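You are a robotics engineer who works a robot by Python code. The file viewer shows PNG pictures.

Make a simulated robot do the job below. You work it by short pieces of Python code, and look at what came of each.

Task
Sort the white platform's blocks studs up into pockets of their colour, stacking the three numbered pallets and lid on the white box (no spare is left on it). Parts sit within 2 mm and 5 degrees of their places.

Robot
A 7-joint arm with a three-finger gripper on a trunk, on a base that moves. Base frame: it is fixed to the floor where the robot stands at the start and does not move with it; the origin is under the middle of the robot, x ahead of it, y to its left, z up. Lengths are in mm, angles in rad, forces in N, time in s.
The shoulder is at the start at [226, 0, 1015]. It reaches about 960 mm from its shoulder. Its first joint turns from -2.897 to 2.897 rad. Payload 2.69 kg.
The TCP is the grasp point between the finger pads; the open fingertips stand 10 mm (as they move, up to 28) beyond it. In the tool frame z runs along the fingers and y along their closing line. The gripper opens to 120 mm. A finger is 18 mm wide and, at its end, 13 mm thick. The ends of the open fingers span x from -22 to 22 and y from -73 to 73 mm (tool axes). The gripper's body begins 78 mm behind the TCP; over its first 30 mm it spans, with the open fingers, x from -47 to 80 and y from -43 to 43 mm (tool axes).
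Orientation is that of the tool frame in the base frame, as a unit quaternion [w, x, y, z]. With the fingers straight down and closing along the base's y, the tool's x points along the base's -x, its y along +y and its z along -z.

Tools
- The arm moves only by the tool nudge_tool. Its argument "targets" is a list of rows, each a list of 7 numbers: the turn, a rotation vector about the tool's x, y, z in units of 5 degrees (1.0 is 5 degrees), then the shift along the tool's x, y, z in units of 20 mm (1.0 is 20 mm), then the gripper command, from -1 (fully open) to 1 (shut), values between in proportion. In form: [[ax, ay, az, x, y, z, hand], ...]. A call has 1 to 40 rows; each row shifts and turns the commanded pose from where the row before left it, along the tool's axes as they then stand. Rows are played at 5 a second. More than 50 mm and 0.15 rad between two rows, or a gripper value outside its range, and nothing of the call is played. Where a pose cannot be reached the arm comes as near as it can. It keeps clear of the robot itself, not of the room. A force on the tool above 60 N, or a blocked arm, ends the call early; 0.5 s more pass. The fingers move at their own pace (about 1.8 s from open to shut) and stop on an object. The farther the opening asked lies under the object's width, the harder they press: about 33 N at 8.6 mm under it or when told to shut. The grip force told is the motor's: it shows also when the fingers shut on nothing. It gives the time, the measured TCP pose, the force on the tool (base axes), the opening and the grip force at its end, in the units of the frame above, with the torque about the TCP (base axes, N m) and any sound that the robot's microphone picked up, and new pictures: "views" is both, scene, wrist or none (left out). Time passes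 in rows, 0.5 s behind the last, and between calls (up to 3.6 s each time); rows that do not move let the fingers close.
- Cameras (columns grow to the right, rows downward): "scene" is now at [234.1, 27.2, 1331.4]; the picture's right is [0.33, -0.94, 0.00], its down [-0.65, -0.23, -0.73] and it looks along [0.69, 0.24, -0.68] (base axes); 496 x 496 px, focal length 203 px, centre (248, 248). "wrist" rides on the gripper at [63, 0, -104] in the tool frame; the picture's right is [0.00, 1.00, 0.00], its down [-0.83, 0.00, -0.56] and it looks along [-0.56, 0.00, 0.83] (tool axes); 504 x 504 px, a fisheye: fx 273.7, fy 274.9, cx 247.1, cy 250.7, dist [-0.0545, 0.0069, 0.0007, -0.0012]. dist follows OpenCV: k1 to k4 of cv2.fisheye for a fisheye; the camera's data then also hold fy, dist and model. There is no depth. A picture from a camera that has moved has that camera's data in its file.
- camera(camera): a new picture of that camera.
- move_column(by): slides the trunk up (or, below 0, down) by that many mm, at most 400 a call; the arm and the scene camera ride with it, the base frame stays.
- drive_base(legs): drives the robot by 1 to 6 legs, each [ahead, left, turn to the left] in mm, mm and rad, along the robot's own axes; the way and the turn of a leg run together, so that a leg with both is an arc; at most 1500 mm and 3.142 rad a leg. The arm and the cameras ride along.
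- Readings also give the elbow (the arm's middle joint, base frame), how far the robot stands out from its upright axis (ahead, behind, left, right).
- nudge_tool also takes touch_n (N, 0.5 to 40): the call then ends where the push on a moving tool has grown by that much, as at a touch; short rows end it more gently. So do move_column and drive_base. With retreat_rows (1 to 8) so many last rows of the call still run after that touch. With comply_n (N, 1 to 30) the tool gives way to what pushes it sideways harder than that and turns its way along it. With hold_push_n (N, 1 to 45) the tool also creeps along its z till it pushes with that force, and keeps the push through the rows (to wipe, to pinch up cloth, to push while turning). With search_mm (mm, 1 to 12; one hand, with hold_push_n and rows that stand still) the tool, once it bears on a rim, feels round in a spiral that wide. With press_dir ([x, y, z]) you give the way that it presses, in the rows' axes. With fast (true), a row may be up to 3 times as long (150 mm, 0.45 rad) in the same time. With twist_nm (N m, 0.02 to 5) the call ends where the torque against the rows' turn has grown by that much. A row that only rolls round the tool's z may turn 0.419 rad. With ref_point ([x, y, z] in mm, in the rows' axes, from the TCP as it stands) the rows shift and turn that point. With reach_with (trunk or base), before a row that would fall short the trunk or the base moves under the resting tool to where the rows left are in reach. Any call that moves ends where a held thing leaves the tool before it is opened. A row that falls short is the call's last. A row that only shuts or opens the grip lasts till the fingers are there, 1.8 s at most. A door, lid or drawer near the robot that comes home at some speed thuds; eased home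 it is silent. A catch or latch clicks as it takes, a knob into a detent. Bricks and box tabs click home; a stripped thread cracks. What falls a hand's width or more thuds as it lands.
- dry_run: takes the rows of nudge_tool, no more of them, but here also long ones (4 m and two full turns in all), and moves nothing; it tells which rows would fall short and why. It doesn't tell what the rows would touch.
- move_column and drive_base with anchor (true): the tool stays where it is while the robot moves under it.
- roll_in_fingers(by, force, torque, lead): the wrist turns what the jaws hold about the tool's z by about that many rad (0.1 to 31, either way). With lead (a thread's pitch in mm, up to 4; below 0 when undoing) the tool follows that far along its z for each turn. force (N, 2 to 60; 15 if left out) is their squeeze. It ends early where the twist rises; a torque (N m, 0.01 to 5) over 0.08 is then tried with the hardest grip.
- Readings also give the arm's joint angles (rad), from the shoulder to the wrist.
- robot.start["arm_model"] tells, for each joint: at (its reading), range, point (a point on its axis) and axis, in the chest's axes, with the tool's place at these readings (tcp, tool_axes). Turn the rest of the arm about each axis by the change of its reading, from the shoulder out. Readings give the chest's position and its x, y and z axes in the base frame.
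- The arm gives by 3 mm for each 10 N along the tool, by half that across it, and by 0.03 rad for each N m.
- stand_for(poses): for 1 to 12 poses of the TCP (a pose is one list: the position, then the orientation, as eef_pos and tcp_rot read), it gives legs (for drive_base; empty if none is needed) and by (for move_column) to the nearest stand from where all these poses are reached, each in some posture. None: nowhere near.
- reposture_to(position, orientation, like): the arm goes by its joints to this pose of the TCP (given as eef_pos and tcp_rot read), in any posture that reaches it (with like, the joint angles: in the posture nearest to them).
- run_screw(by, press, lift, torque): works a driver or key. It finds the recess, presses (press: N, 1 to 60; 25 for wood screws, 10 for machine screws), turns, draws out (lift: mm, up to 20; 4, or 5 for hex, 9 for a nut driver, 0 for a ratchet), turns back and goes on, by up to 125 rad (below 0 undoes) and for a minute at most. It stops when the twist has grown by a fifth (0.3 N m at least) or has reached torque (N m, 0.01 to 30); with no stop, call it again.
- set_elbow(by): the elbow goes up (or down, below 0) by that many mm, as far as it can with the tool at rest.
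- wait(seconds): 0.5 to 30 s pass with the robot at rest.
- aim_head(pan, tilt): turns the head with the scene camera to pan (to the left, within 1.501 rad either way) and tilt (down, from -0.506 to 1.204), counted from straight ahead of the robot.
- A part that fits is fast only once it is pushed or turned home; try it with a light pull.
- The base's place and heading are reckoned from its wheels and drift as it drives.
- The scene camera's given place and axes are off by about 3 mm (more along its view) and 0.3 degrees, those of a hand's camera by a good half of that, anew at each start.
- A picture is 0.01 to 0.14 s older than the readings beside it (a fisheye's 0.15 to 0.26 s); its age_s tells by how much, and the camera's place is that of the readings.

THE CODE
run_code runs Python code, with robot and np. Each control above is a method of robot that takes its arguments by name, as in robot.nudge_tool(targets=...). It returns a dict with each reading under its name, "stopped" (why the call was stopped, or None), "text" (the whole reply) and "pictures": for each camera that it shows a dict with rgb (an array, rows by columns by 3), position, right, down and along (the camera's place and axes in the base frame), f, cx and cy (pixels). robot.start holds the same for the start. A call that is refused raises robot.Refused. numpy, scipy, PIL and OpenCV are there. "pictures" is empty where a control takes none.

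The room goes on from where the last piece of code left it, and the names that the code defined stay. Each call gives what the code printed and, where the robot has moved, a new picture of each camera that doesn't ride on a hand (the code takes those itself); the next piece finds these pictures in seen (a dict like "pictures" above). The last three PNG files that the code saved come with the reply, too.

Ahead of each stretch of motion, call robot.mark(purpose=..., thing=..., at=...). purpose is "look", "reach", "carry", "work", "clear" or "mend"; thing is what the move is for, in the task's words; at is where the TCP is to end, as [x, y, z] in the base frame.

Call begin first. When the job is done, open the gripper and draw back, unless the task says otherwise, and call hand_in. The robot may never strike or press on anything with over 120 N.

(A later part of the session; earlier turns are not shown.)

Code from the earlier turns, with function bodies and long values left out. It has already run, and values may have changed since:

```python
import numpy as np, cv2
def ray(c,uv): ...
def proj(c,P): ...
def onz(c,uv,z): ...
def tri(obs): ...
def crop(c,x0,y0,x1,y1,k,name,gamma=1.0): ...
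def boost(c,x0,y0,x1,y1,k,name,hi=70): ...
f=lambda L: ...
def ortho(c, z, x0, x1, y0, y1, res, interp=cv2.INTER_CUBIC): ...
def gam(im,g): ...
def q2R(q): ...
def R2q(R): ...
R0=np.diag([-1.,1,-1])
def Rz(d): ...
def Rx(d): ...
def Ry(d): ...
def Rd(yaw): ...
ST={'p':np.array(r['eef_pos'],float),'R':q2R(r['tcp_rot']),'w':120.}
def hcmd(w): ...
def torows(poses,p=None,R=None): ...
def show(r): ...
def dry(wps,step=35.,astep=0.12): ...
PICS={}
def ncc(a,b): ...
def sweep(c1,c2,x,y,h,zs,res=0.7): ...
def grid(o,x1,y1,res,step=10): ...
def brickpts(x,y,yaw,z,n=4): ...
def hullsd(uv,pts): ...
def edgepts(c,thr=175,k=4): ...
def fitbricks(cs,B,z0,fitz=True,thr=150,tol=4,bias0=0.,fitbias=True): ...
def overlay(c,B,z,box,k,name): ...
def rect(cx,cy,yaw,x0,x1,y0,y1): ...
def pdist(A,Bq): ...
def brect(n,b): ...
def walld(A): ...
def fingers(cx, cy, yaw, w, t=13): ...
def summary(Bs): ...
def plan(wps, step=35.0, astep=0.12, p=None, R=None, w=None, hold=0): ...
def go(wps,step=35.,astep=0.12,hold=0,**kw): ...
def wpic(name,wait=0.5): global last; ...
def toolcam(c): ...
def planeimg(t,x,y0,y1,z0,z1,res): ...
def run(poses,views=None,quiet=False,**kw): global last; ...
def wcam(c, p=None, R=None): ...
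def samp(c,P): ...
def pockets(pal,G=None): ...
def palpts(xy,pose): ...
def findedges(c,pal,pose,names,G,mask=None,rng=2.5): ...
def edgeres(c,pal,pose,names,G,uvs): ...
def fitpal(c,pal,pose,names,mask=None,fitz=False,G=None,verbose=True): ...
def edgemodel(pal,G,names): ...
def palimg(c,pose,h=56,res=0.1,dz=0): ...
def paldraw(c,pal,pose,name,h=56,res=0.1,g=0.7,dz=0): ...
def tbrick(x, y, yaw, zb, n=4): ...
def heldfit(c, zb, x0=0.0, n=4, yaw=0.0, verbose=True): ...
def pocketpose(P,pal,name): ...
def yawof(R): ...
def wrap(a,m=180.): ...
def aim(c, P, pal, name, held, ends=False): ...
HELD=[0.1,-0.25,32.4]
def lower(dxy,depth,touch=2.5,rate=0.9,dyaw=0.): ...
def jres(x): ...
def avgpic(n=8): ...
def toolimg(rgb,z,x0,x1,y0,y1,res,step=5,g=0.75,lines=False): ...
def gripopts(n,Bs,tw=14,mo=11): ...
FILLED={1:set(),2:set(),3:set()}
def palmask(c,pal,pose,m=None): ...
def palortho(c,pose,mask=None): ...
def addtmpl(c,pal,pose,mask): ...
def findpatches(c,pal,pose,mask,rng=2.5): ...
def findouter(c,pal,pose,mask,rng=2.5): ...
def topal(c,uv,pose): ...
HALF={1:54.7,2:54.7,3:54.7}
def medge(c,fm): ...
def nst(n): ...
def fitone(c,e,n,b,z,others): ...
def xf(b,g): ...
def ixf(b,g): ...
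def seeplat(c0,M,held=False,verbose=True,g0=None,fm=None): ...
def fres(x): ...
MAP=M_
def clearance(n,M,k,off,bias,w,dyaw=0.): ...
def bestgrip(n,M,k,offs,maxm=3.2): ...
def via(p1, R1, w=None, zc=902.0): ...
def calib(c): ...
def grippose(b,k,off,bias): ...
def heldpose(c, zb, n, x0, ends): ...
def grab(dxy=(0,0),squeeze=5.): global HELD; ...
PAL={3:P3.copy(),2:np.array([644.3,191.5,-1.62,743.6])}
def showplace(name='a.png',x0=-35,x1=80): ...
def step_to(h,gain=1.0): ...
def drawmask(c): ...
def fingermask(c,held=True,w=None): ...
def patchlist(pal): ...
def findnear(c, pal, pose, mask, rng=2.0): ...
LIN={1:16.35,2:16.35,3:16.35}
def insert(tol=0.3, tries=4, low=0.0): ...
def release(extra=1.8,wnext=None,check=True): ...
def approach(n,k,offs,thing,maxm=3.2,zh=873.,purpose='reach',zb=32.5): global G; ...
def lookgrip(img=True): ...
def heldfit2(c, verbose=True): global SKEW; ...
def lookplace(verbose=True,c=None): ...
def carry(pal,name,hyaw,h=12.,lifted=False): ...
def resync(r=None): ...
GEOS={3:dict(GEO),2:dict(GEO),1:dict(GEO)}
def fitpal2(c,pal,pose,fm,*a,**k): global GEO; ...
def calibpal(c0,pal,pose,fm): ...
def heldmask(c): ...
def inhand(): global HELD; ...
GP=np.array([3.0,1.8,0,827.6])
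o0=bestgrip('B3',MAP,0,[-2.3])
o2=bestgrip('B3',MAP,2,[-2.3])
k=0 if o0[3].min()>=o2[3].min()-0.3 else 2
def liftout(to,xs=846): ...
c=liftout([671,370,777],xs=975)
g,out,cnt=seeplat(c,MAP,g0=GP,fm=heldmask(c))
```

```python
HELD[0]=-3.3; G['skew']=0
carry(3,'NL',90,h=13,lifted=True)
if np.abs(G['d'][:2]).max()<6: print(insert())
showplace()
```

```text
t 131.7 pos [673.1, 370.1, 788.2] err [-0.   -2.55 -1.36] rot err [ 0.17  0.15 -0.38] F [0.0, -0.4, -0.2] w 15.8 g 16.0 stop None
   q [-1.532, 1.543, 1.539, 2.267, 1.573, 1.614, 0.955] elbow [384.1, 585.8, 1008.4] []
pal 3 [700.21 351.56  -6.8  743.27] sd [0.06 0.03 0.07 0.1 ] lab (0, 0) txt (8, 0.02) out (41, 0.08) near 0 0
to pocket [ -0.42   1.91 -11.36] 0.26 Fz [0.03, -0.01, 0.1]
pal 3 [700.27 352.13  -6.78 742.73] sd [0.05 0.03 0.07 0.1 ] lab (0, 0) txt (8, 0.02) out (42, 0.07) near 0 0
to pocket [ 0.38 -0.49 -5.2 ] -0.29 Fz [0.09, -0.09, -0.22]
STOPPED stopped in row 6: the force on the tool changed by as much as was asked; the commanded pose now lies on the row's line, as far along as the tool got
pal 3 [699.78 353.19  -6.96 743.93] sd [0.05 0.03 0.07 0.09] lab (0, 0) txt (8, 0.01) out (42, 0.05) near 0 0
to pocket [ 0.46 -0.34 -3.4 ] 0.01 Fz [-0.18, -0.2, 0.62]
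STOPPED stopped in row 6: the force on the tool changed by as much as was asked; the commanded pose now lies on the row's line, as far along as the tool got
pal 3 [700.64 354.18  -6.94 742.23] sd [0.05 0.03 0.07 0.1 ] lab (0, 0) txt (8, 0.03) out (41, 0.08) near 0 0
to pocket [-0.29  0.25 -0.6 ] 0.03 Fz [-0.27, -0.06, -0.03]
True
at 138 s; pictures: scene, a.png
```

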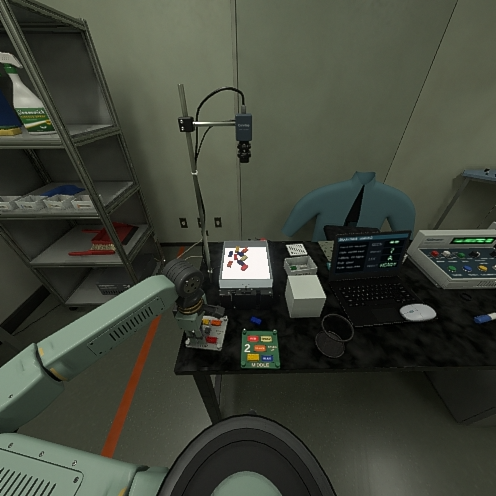

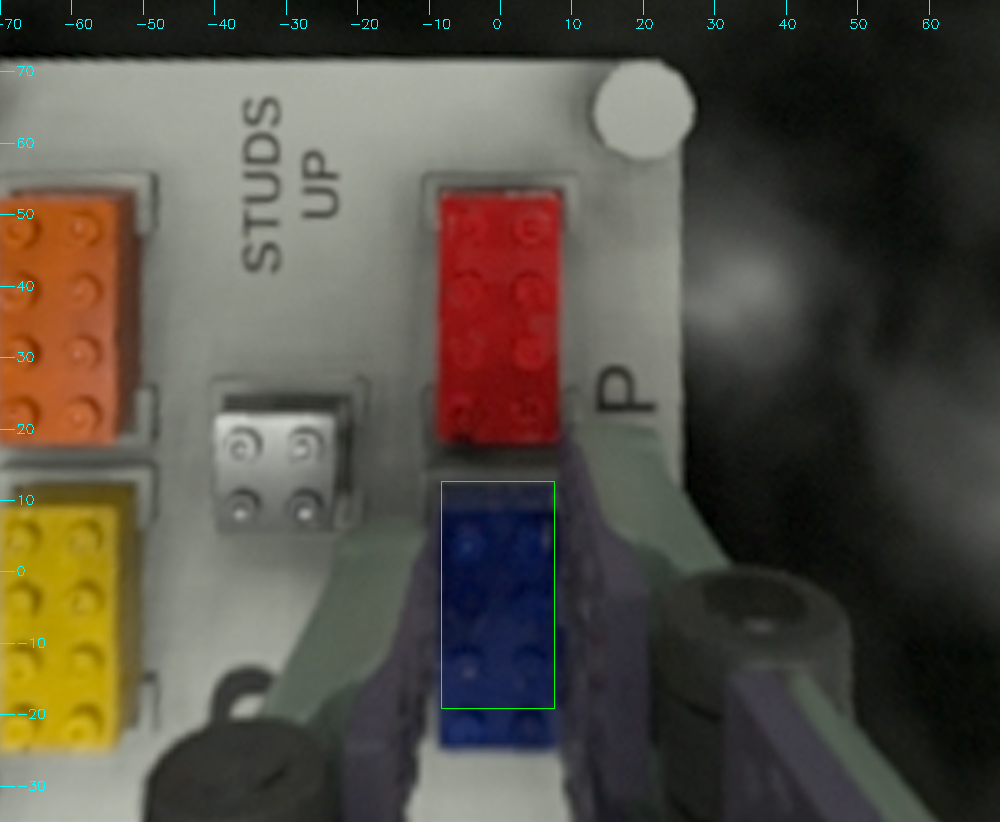

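```python
release(extra=1.5)
print(bestgrip('R2',MAP,1,range(-5,1)),bestgrip('R2',MAP,2,range(6,11)),bestgrip('R2',MAP,3,range(-5,6)))
print(bestgrip('O3',MAP,2,range(-8,9)))
print(bestgrip('O2',MAP,2,range(-8,9)),bestgrip('O2',MAP,0,range(0,11)),bestgrip('O2',MAP,1,range(-5,6)),bestgrip('O2',MAP,3,range(-5,6)))
```

```text
open 17.6 0.1 [0.1, 0.4, 0.5]
(-2.0, 0.0, 38.19999999999998, array([ 3.2,  4. , 43.5])) (10.0, 0.0, 22.19999999999998, array([ 3.2,  3.3, 44.2])) (4.0, 1.25, 38.19999999999998, array([ 1.9,  2. , 47.5]))
(-3.0, 0.0, 18.599999999999994, array([1.4, 1.5, 1.7]))
(0.0, -0.5, 17.0, array([0.1, 0.2, 0.1])) (10.0, 0.0, 17.0, array([ 0.6, -0.3, -0.1])) (-4.0, 2.0, 33.0, array([-1.4, -1.4, -0.8])) (0.0, -2.0, 33.0, array([-1.4, -1.4,  6.8]))
at 141 s; pictures: scene, c.png
```

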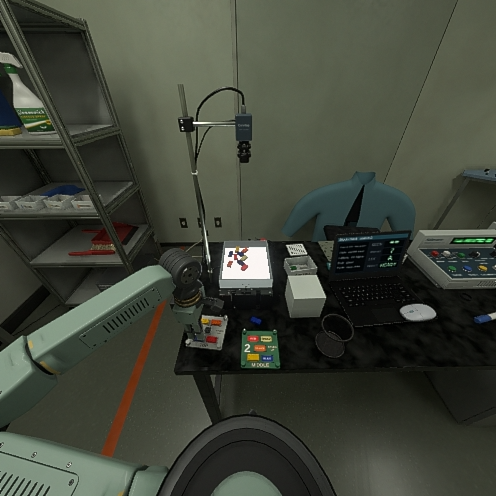

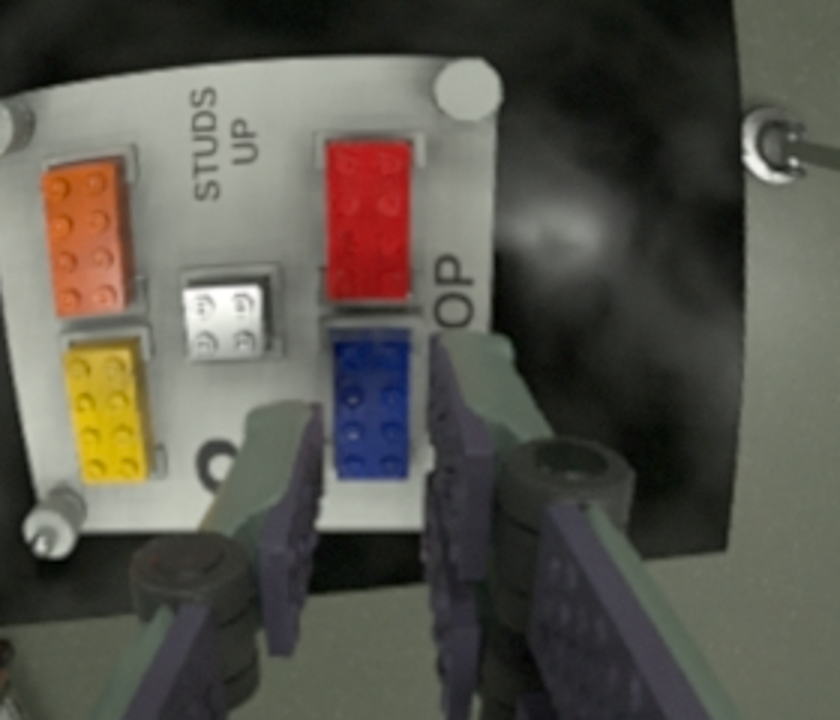

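```python
GP=np.array([1.8,1.5,0,827.6])
if approach('R2',2,[9.],'red block',zb=32.8,zh=874) and grab(): inhand()
```

```text
{'n': 'R2', 'k': 2, 'off': 9.0, 'bias': 0.0, 'w': 20.999999999999986, 'thing': 'red block', 'zb': 32.8} [ 2.6  2.3 45.4]
plat [  2.     0.95   0.07 828.08] floor in tool 47.42 rms 0.39 moved {}
to grip [  0.72   1.28 -14.62] 0.08 pts 324 unexplained 0 q7 -0.058
t 145.7 pos [893.2, 243.6, 859.9] err [ 0.17 -1.04  0.22] rot err [-0.15 -0.07 -0.03] F [-0.5, 0.1, 0.1] w 16.1 g 16.1 stop None
   q [-0.815, 1.738, 1.543, 1.548, 1.403, 1.6, -0.058] elbow [601.3, 461.8, 1077.8] []
plat [  3.02   0.11   0.12 827.36] floor in tool 32.54 rms 0.38 moved {}
held [ 9.62 -0.25 32.54] near,far 9.5 9.75 skew 0.2 w 16.1
at 146 s; pictures: scene, a.png, b.png
```

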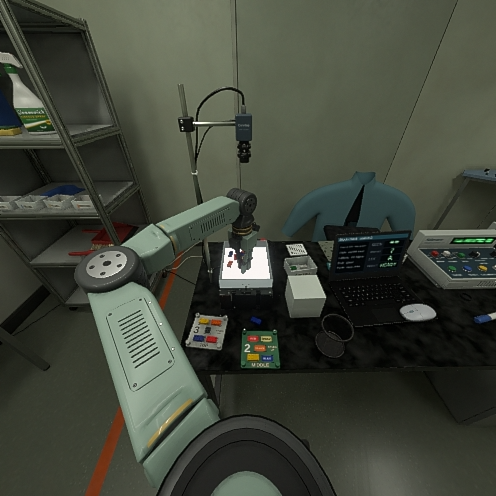

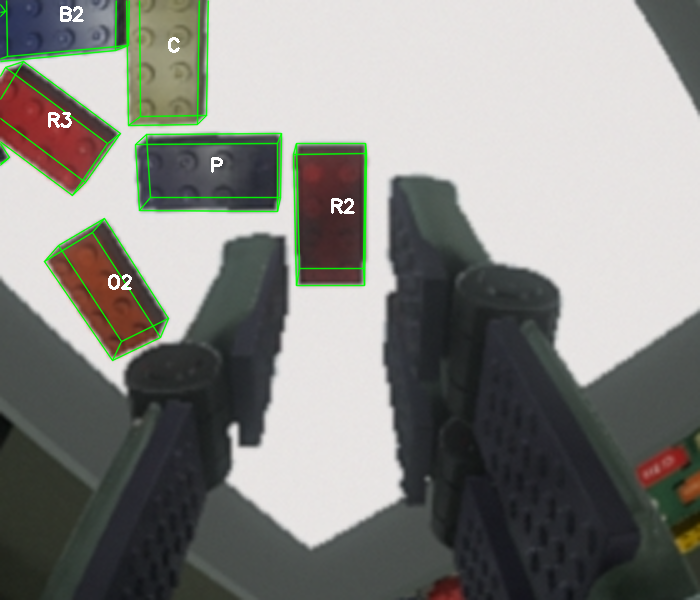

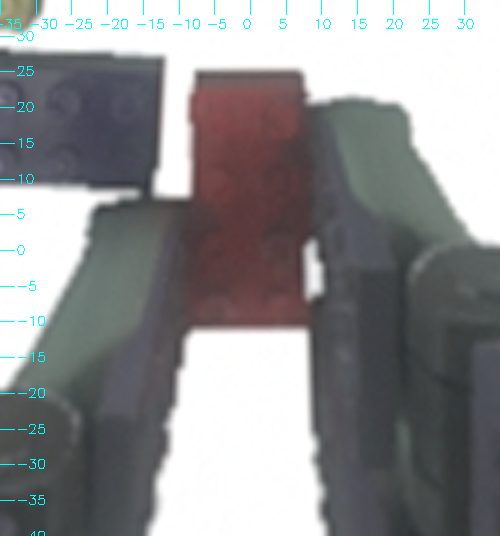

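```python
carry(2,'FL',90,h=13)
if np.abs(G['d'][:2]).max()<6: print(insert())
showplace()
```

```text
t 149.0 pos [675.1, 218.6, 787.2] err [-1.51 -1.86 -1.73] rot err [ 0.    0.16 -0.07] F [0.6, 0.1, 0.4] w 16.1 g 16.2 stop None
   q [-1.152, 1.609, 1.567, 2.351, 1.538, 1.548, 0.398] elbow [513.6, 541.1, 1032.2] []
pal 2 [645.01 190.45  -1.46 741.9 ] sd [0.02 0.02 0.04 0.09] lab (87, 0.21) txt (30, 0.08) out (28, 0.21) near 7 0.06
to pocket [ -0.19   1.07 -13.25] 0.16 Fz [-0.09, 0.18, 0.08]
pal 2 [645.   191.3   -1.33 743.52] sd [0.02 0.02 0.04 0.07] lab (87, 0.19) txt (30, 0.05) out (25, 0.15) near 7 0.09
to pocket [-0.67 -0.61 -4.04] 0.29 Fz [-0.12, 0.1, 0.32]
STOPPED stopped in row 6: the force on the tool changed by as much as was asked; the commanded pose now lies on the row's line, as far along as the tool got
pal 2 [644.43 190.76  -1.29 744.19] sd [0.02 0.02 0.03 0.07] lab (85, 0.18) txt (30, 0.04) out (27, 0.16) near 7 0.02
to pocket [-0.06  0.47 -0.76] -0.16 Fz [0.04, 0.39, -0.1]
True
at 153 s; pictures: scene, a.png
```

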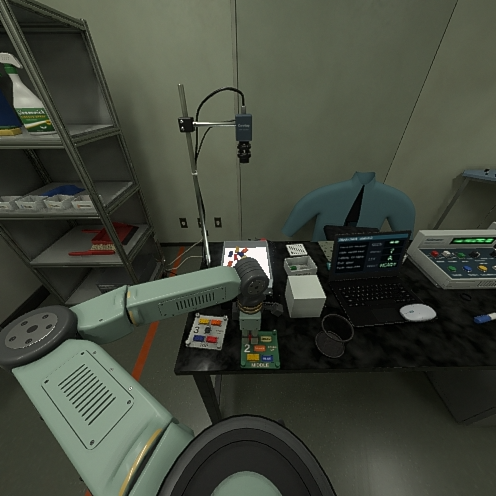

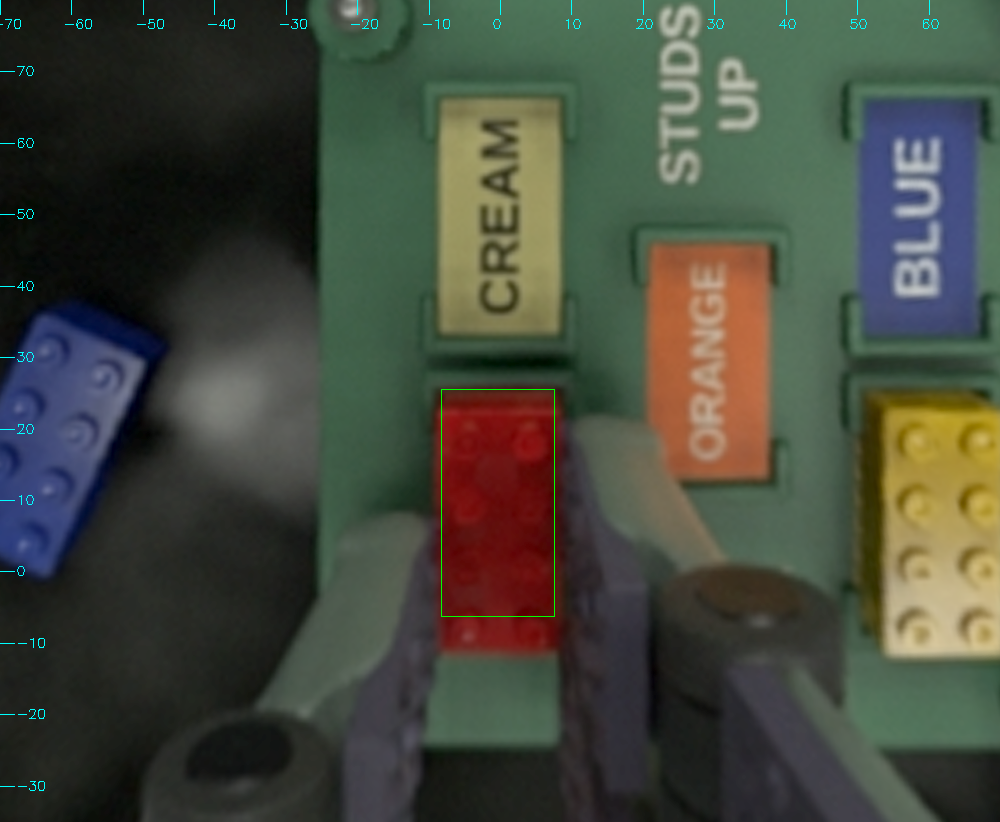

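```python
release()
robot.mark(purpose='reach',thing='pallet 1 and lid',at=[770,-1250,950])
go([([676,215,860],None,120),([680,185,950],Rd(0),None)],step=38,astep=0.14)
last=robot.drive_base(legs=[[90,-1420,0]]); print(last['text']); resync()
S5=last['pictures']['scene']
W20=wpic('W20'); crop(W20,0,100,504,380,2.2,'a.png',0.7)
crop(S5,180,190,380,360,5,'b.png',0.7)
```

```text
open 17.2 0.0 [0.4, -0.5, -0.6]
t 159.0 pos [680.1, 184.8, 949.5] err [ 0.1 -0.2 -0.5] rot err [ 0.    0.11 -0.23] F [-0.7, 0.8, -0.3] w 120.0 g 0.1 stop None
   q [-1.035, 1.801, 1.185, 2.21, 1.154, 1.73, 1.888] elbow [541.4, 510.6, 1112.2] []
time: 170.3
eef_pos: [760.4, -1264.8, 949.5]
tcp_rot: [-0.001, 0.001, 1.0, 0.0]
contact_force: [0.0, 0.2, -0.1]
torque: [0.0, -0.02, -0.03]
width: 120.0
gripper_force: 0.1
joint angles: [-1.035, 1.801, 1.185, 2.21, 1.154, 1.73, 1.885]
elbow: [620.7, -940.5, 1115.1]
trunk travel left (down, up): [-595.0, 18.0]
robot x, y, heading: [183.4, -1219.2, -0.005]
stands out: [619.0, 306.0, 345.0, 306.0]
chest position: [313.4, -1220.0, 1017.8]
chest axes: [[1.0, -0.0043, 0.0003], [0.0043, 1.0, -0.0002], [-0.0003, 0.0002, 1.0]]
head pan, tilt: [0.002, 0.649]
at 171 s; pictures: scene, c.png, a.png, b.png
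```

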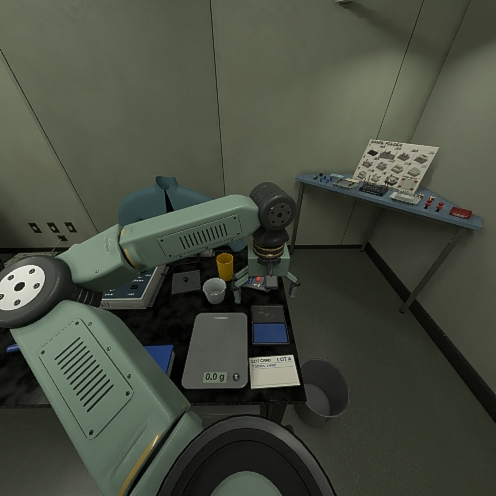

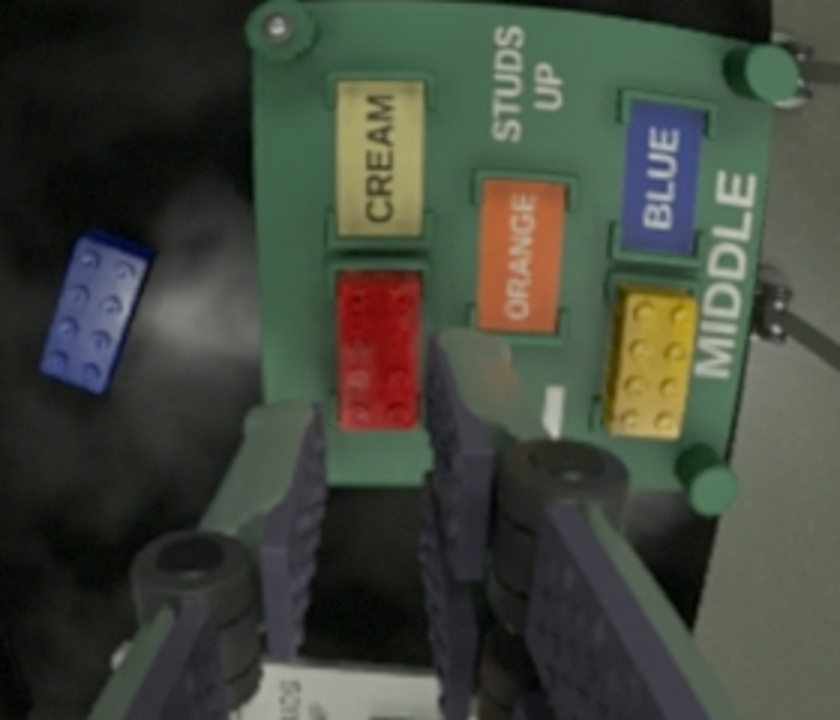

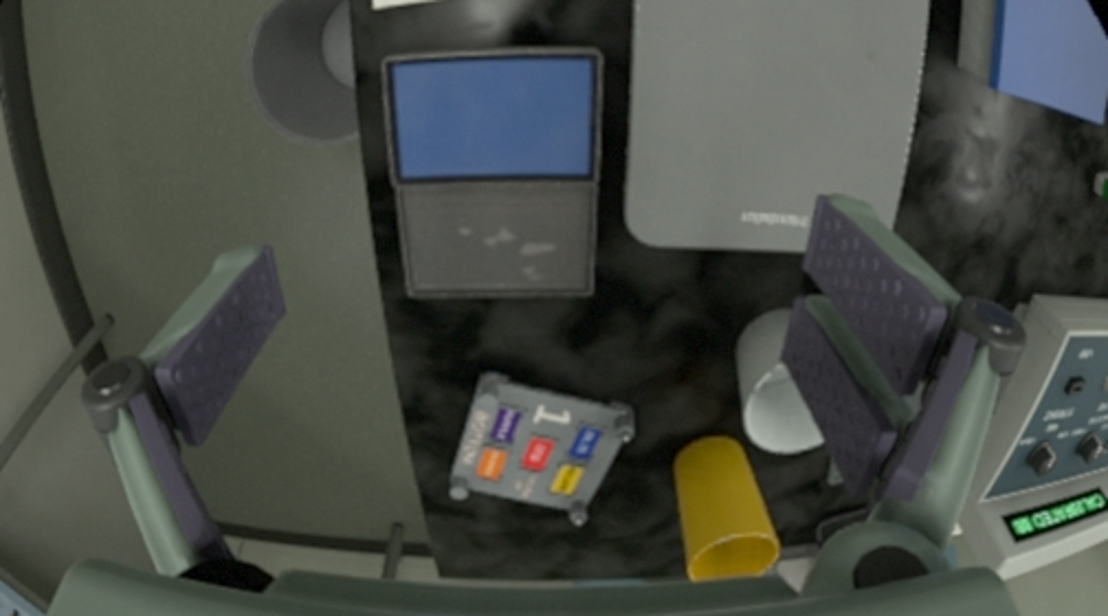

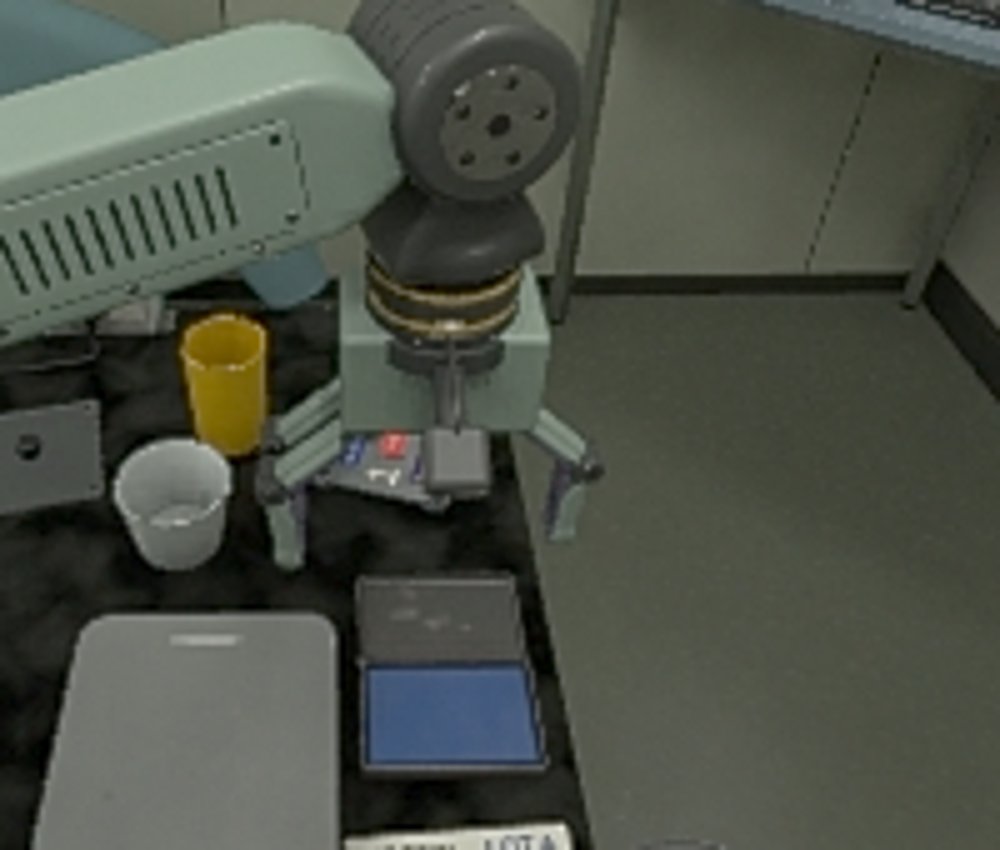

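```python
cc=wcam(W20); f2=lambda L:[(a/2.2,100+b/2.2) for a,b in L]
q=onz(cc,f2([(586,443),(568,480),(537,454),(506,425),(491,464)]),744); print(q)
ctr=q[2]; v=(q[0]+q[1]-q[3]-q[4]); yaw1=np.degrees(np.arctan2(v[1],v[0])); print(ctr,yaw1)
print('lid',onz(S5,[(180+28/5,190+447/5)],760),onz(S5,[(180+98/5,190+400/5),(180+102/5,190+497/5)],745))
print('cups',onz(cc,f2([(710,465),(785,345)]),741))
dry([([ctr[0],ctr[1],860],Rd(yaw1),None),([ctr[0],ctr[1],757],None,None)])
robot.mark(purpose='reach',thing='pallet 1',at=[float(ctr[0]),float(ctr[1]),758])
go([([ctr[0]-40,ctr[1],900],Rd(yaw1*0.85),None),([ctr[0],ctr[1],815],Rd(yaw1),None)],step=38,astep=0.14)
W21=wpic('W21'); crop(W21,60,40,450,370,2.8,'a.png',0.7)
```

```text
[[ 1000.47 -1232.4    744.  ]
 [ 1040.12 -1244.18   744.  ]
 [ 1011.61 -1267.69   744.  ]
 [  982.93 -1289.26   744.  ]
 [ 1022.73 -1302.02   744.  ]]
[ 1011.61 -1267.69   744.  ] 73.06376084512536
lid [[ 995.85 -975.42  760.  ]] [[ 1065.38 -1015.52   745.  ]
 [  957.37 -1038.75   745.  ]]
cups [[ 1030.66 -1133.22   741.  ]
 [  917.24 -1099.05   741.  ]]
every row is in reach
t 173.8 pos [1011.4, -1265.7, 814.3] err [-0.21  1.99 -0.7 ] rot err [ 0.14 -0.18 -0.22] F [-0.4, 0.7, 0.4] w 120.0 g 0.1 stop None
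   q [-0.614, 1.716, 1.663, 1.381, 1.414, 1.508, 1.108] elbow [726.0, -1045.2, 1064.8] []
at 174 s; pictures: scene, a.png
```

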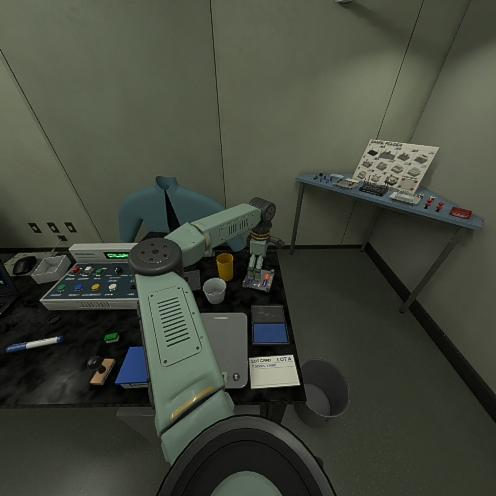

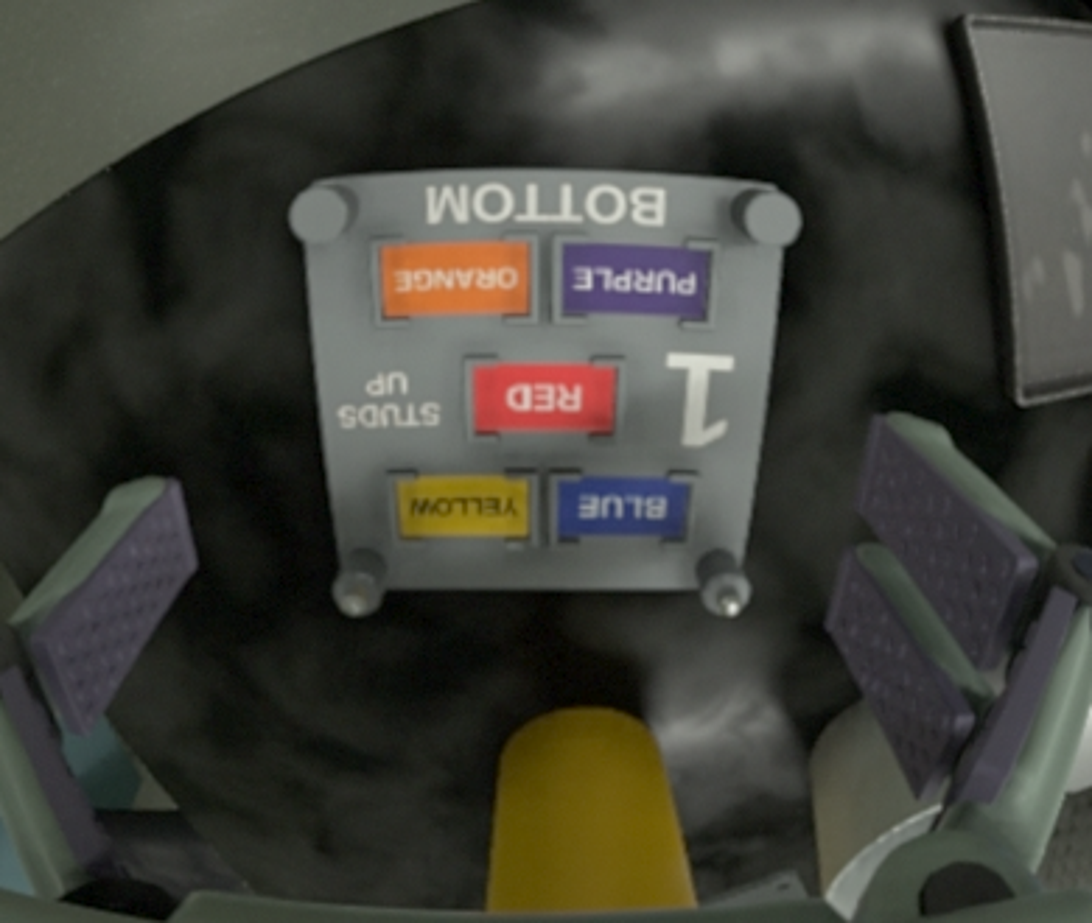

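```python
def patchlist(pal):
    L=[(3,-29,4,5),(3,-37,4,5),(3,-45,4,4),(-5,-38,3.5,5.5),(6,38,7,9),(-6,38,7,9)]
    L+=[(-47.5,y,4,5) for y in((-8,0,8) if pal==3 else (-18,-9,0,9,18))]
    for n,(x,y,l) in pockets(pal).items():
        if n not in FILLED[pal] and l>20: L+=[(x,y+s*6,4,5) for s in(-1,0,1)]
    return L
GEOS[1]=dict(GEOS[3],W=16.9,L=33.5); fm=fingermask(W21); cc=wcam(W21)
P1=fitpal2(cc,1,[1011.6,-1267.7,73.1,743],fm,rngs=(5,3.5,2.2,1.8))
x,nn=calibpal(W21,1,P1,fm); GEOS[1].update(W=x[4],L=x[5]); HALF[1]=x[6]; LIN[1]=x[5]/2-0.15
P1=fitpal2(cc,1,x[:4],fm); addtmpl(cc,1,P1,palmask(cc,1,P1,fm)); PAL[1]=P1.copy()
paldraw(cc,1,P1,'b.png',h=64,res=0.13)
def aimpal(c,P,ztool,hyaw=0.):
    dy=wrap(P[2]+hyaw-yawof(c['Rt']),360); d=np.r_[P[:2],P[3]]-(c['tcp']+Rz(dy)@c['Rt']@[0,-0.25,ztool]); return d,dy
d,dy=aimpal(W21,P1,18.); print(d,dy)
go([(ST['p']+d,Rz(dy)@ST['R'],115)],step=20)
W22=wpic('W22'); P1=fitpal2(wcam(W22),1,P1,fingermask(W22)); print(aimpal(W22,P1,18.))
crop(W22,60,40,450,370,2.8,'a.png',0.7)
```

```text
pal 1 [ 1005.39 -1266.35    73.09   747.2 ] sd [0.02 0.03 0.04 0.07] lab (132, 0.11) txt (0, 0) out (42, 0.14) near 0 0
[ 1005.39 -1266.33    73.09   747.08    16.82    33.47    54.83] rms 0.11 near None {(0, -1): 54.88, (0, 1): 54.91, (1, 0): 54.68}
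pal 1 [ 1005.39 -1266.33    73.09   747.08] sd [0.02 0.03 0.04 0.07] lab (132, 0.1) txt (0, 0) out (42, 0.1) near 0 0
[ -6.32  -0.57 -49.42] 0.2467608111757329
t 175.7 pos [1006.1, -1267.4, 766.3] err [0.81 0.86 0.72] rot err [ 0.21 -0.28  0.18] F [-0.9, -0.2, 0.1] w 114.7 g 0.0 stop None
   q [-0.62, 1.656, 1.716, 1.414, 1.468, 1.442, 1.077] elbow [729.7, -1040.1, 1043.6] []
pal 1 [ 1006.   -1265.84    73.26   748.82] sd [0.01 0.02 0.02 0.04] lab (132, 0.1) txt (52, 0.06) out (38, 0.17) near 0 0
(array([-0.43,  1.66,  0.92]), np.float64(-0.22953959685747805))
at 176 s; pictures: scene, b.png, a.png
```

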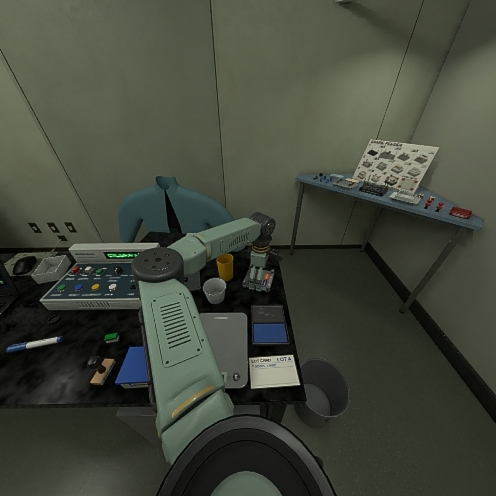

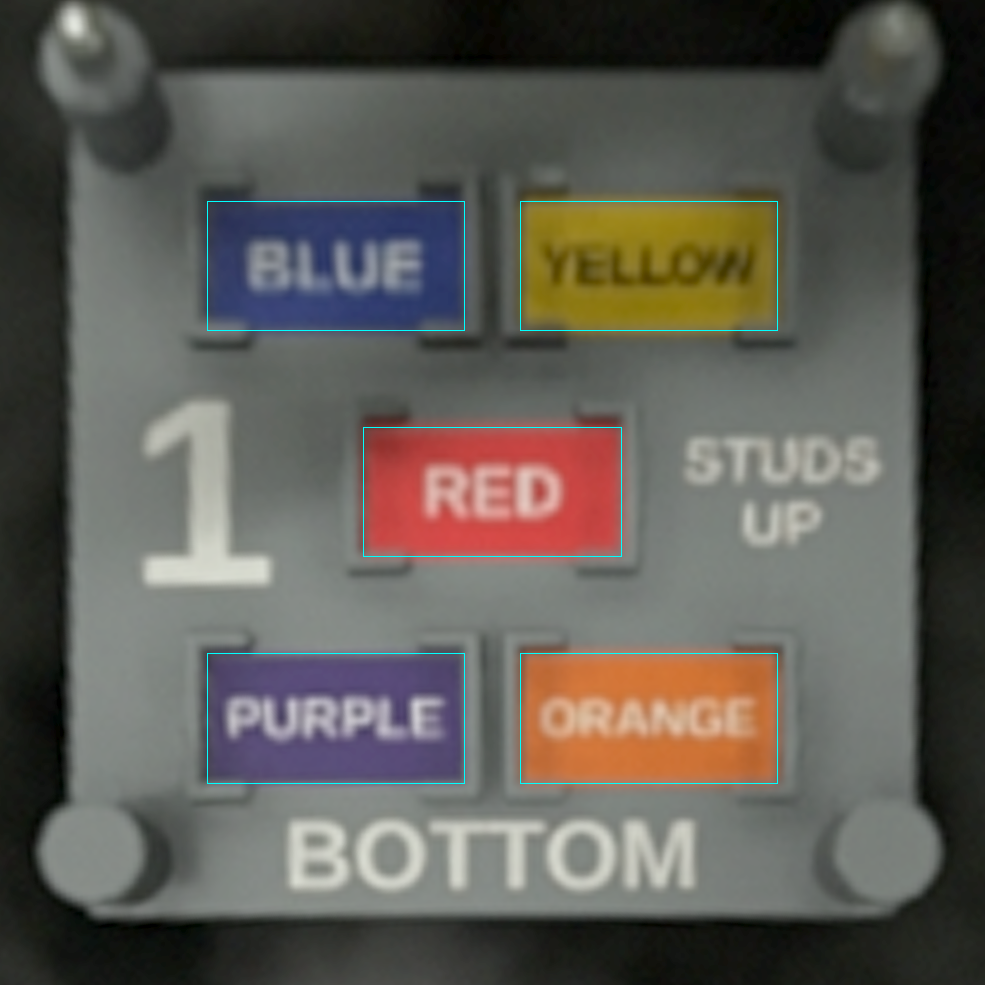

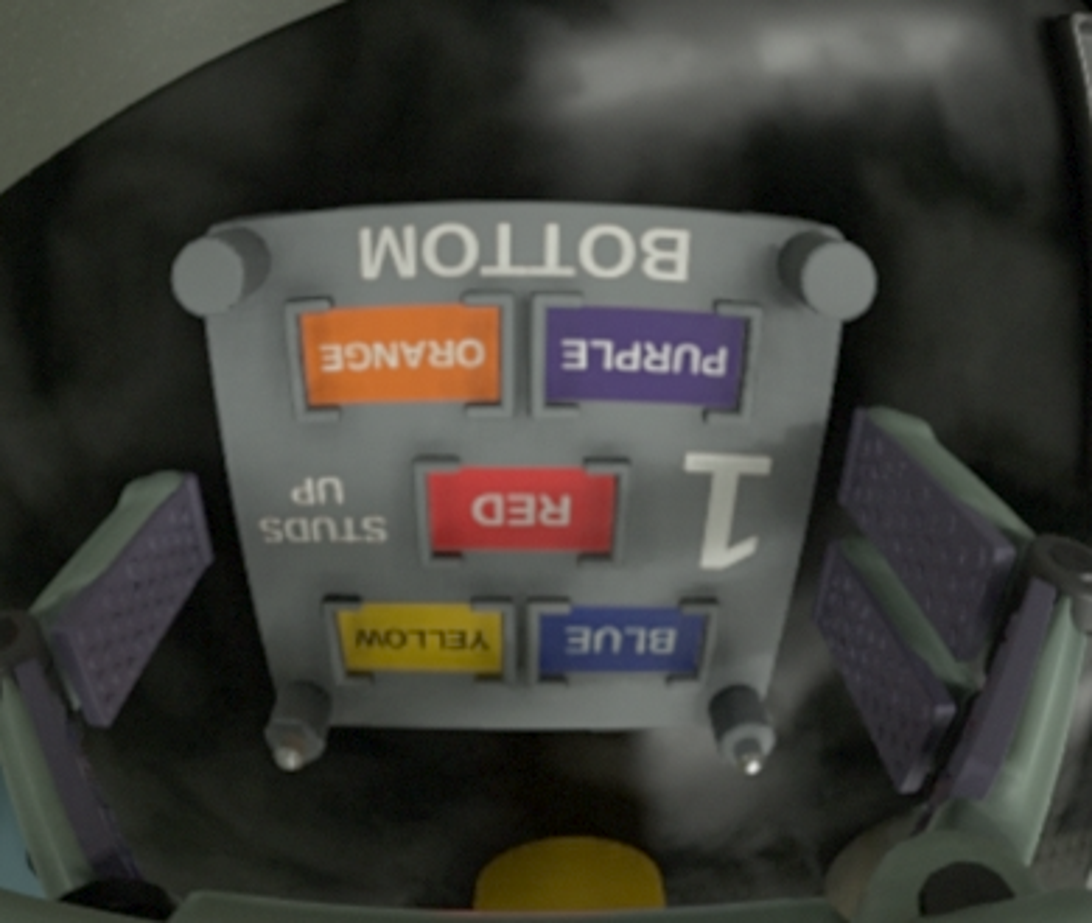

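```python
d,dy=aimpal(W22,P1,18.)
r=lower(d[:2],20,touch=3,rate=1.6,dyaw=dy)
W23=wpic('W23'); P1=fitpal2(wcam(W23),1,P1,fingermask(W23)); print(aimpal(W23,P1,0.), 'top in tool',W23['tcp'][2]-P1[3])
crop(W23,60,40,450,370,2.8,'a.png',0.7)
```

```text
STOPPED stopped in row 11: the force on the tool changed by as much as was asked; the commanded pose now lies on the row's line, as far along as the tool got
t 178.9 pos [1005.2, -1267.8, 753.6] err [ 0.34 -1.2   0.  ] rot err [ 0.14 -0.18  0.41] F [0.3, -1.0, 1.1] w 114.7 g 0.2 stop stopped in row 11: the force on the tool changed by as much as was asked; the commanded pose now lies on the row's line, as far along as the tool got
   q [-0.621, 1.639, 1.731, 1.412, 1.482, 1.424, 1.079] elbow [726.0, -1041.3, 1036.2] []
pal 1 [ 1005.68 -1267.99    73.27   750.05] sd [0.02 0.02 0.02 0.03] lab (132, 0.09) txt (52, 0.06) out (25, 0.21) near 0 0
(array([ 0.24, -0.12, -3.55]), np.float64(-0.2189412167520004)) top in tool 3.548872597118475
at 179 s; pictures: scene, a.png
```

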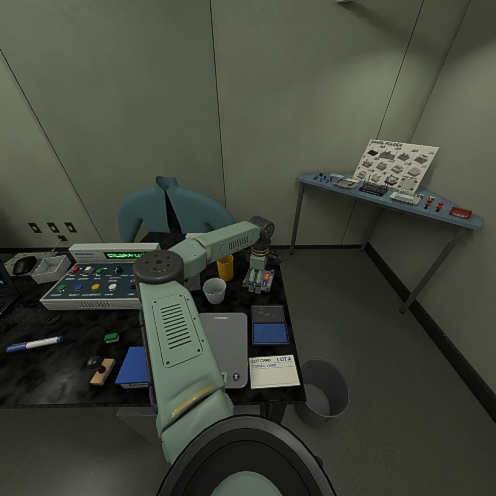

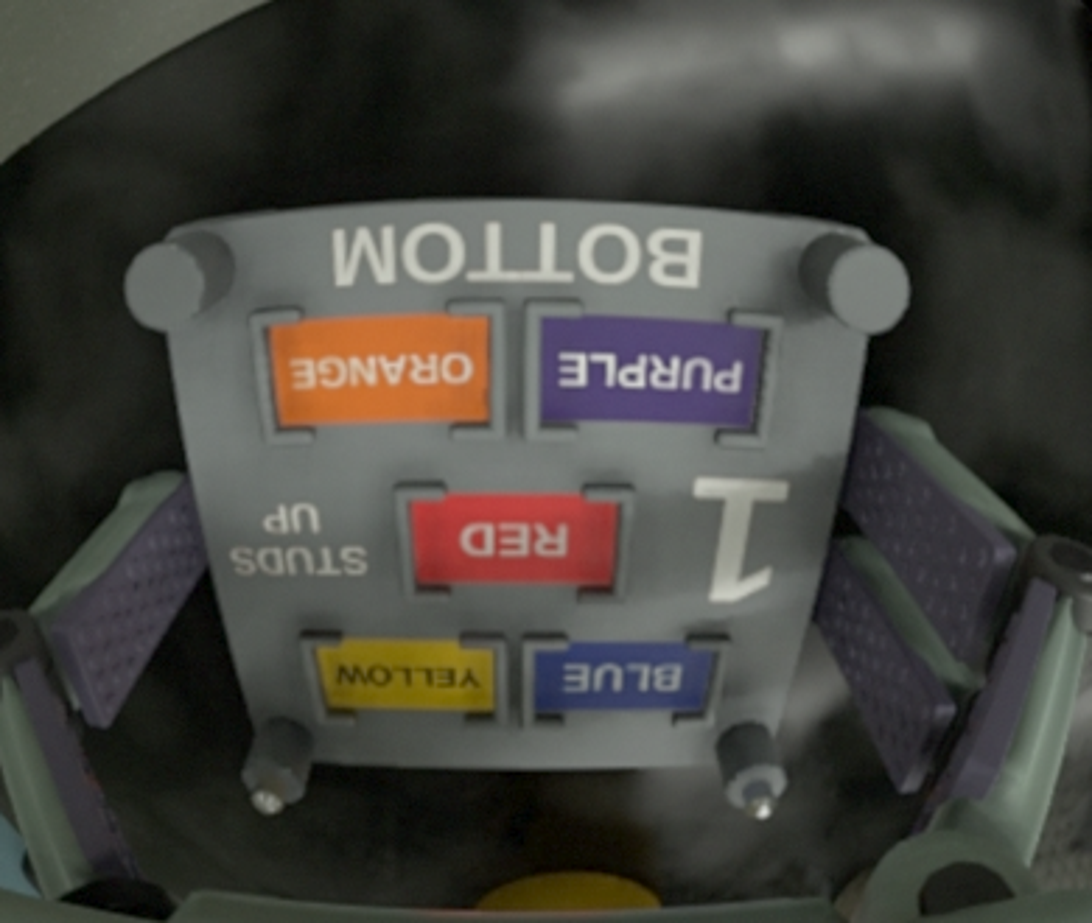

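```python
go([(ST['p']+[0.2,-0.1,4.2],None,None)],step=8,quiet=True)
r=run([(ST['p'].copy(),ST['R'],102)])
robot.mark(purpose='carry',thing='pallet 1',at=[810,45,850])
go([(ST['p']+[0,0,25],None,None)],step=10)
W24=wpic('W24'); print(last['mean force'],last['torque'])
def heldpal(c,pal,P0):
    # the held pallet in an upright copy of the tool frame (x along the hand's heading, z up)
    cc=wcam(c,np.zeros(3),R0); return fitpal2(cc,pal,P0,fingermask(c),rngs=(3.5,2.2,1.8),zprior=0.0)
H1=heldpal(W24,1,[0,0,0,-7.5])
crop(W24,60,40,450,370,2.8,'a.png',0.7)
crop(seen['scene'],220,230,310,310,10,'b.png',0.7)
```

```text
t 181.2 pos [1005.2, -1266.9, 755.7] err [ 0.14 -0.2  -2.1 ] rot err [ 0.2  -0.28  0.41] F [-1.0, 0.1, 0.1] w 108.0 g 19.0 stop None
   q [-0.623, 1.646, 1.726, 1.415, 1.477, 1.429, 1.077] elbow [728.2, -1039.9, 1040.8] []
t 182.6 pos [1005.1, -1265.3, 782.7] err [ 0.04  1.4  -0.1 ] rot err [ 0.2  -0.28  0.41] F [-0.7, 0.3, -1.3] w 108.0 g 19.6 stop None
   q [-0.627, 1.677, 1.7, 1.419, 1.45, 1.459, 1.079] elbow [726.9, -1040.7, 1050.2] []
[-0.2, 0.27, -0.56] [0.0, -0.03, -0.03]
pal 1 [-0.06 -0.13 -0.17 -8.24] sd [0.02 0.01 0.02 0.04] lab (132, 0.09) txt (52, 0.05) out (26, 0.25) near 0 0
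at 183 s; pictures: scene, a.png, b.png
```

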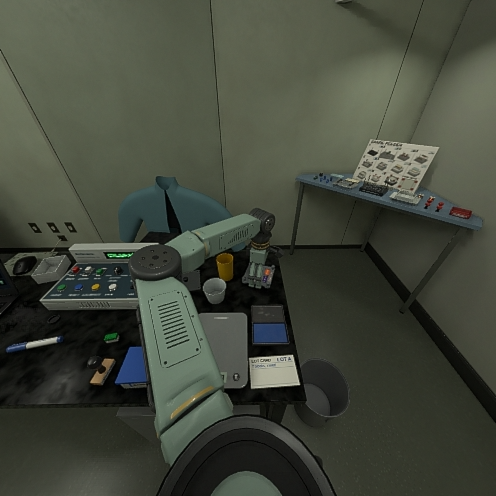

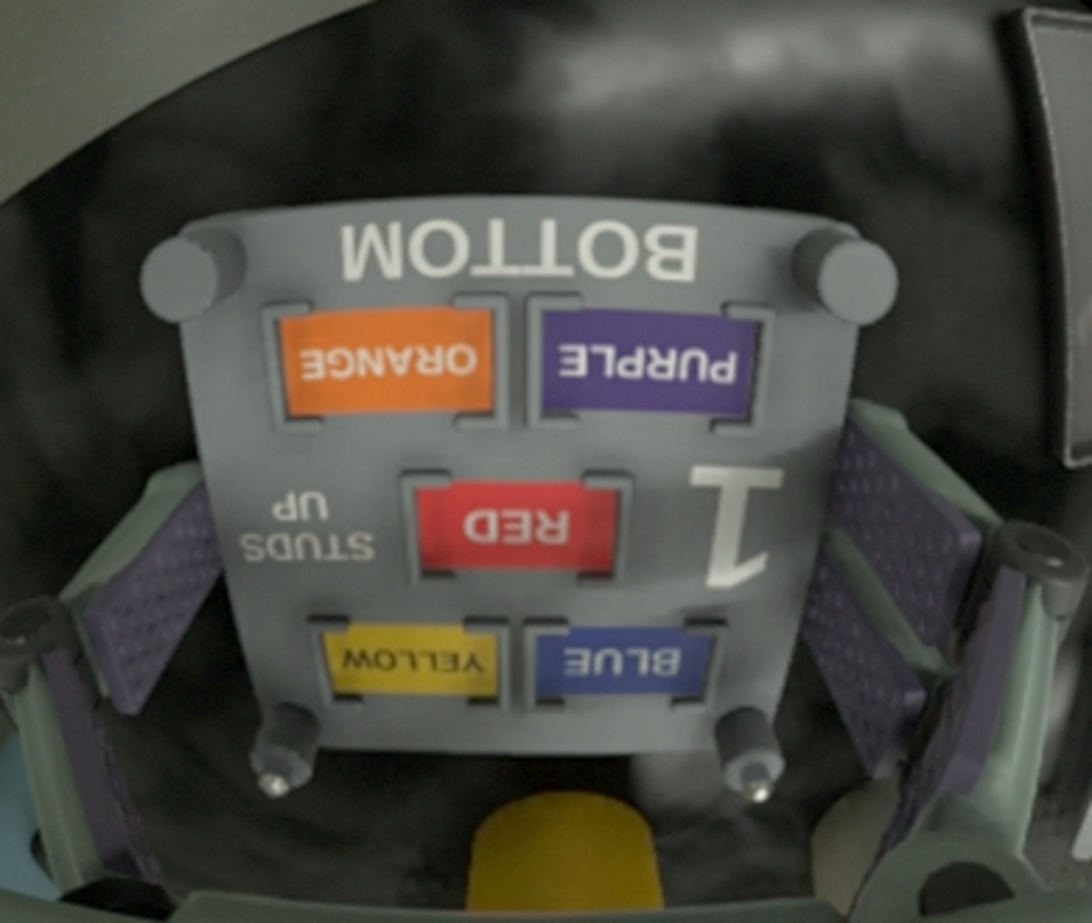

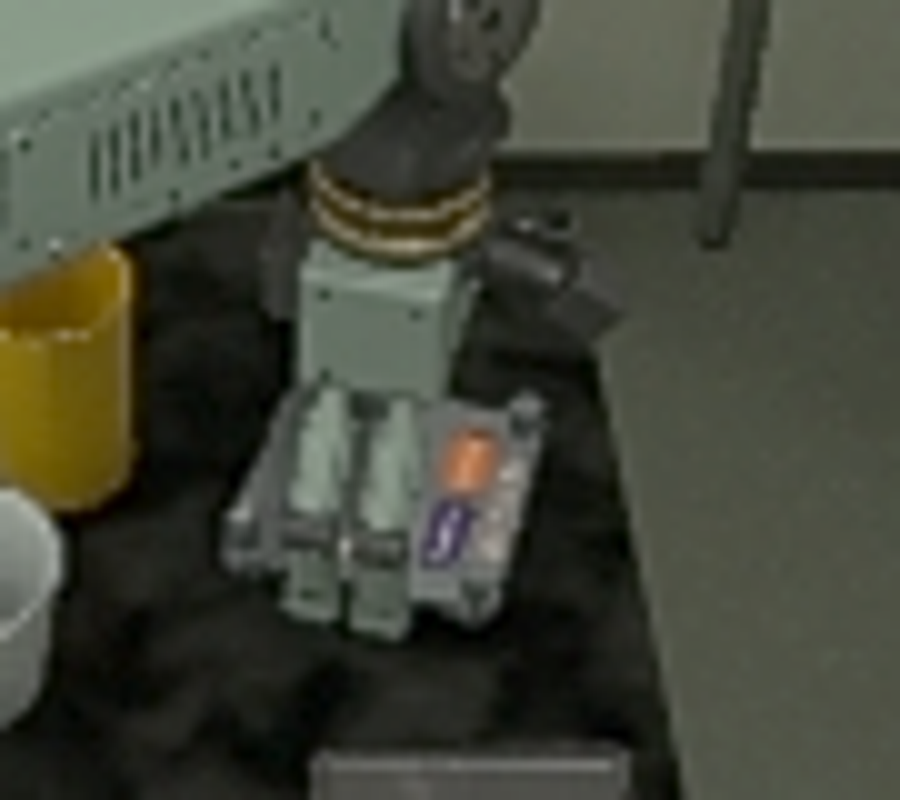

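```python
go([([995,-1268,860],None,None),([760,-1265,950],Rd(0),None)],step=[22,34],astep=0.12)
last=robot.drive_base(legs=[[-76,1425,0]]); print(last['text']); resync()
W25=wpic('W25'); crop(W25,0,0,504,380,2.2,'a.png',0.7)
H1=heldpal(W25,1,H1)
```

```text
t 186.7 pos [759.0, -1263.5, 948.2] err [-1.   1.5 -1.8] rot err [-0.23 -0.46  0.23] F [-0.6, 0.3, -0.1] w 108.0 g 19.4 stop None
   q [-1.044, 1.803, 1.183, 2.218, 1.154, 1.721, 1.881] elbow [618.1, -935.4, 1112.3] []
time: 197.9
eef_pos: [693.0, 155.5, 947.8]
tcp_rot: [0.003, 0.001, 1.0, -0.002]
contact_force: [0.9, -0.1, -0.2]
torque: [0.02, -0.02, 0.04]
width: 108.0
gripper_force: 19.2
joint angles: [-1.042, 1.803, 1.185, 2.217, 1.154, 1.721, 1.881]
elbow: [552.7, 484.6, 1115.3]
trunk travel left (down, up): [-595.0, 18.0]
robot x, y, heading: [121.5, 203.2, -0.008]
stands out: [619.0, 306.0, 346.0, 306.0]
chest position: [247.1, 202.6, 1017.9]
chest axes: [[0.9999, -0.011, -0.0002], [0.011, 0.9999, 0.0002], [0.0002, -0.0002, 1.0]]
head pan, tilt: [0.002, 0.649]
pal 1 [-0.02 -0.15 -0.17 -8.32] sd [0.02 0.01 0.02 0.04] lab (132, 0.1) txt (52, 0.07) out (25, 0.63) near 0 0
at 198 s; pictures: scene, a.png
```

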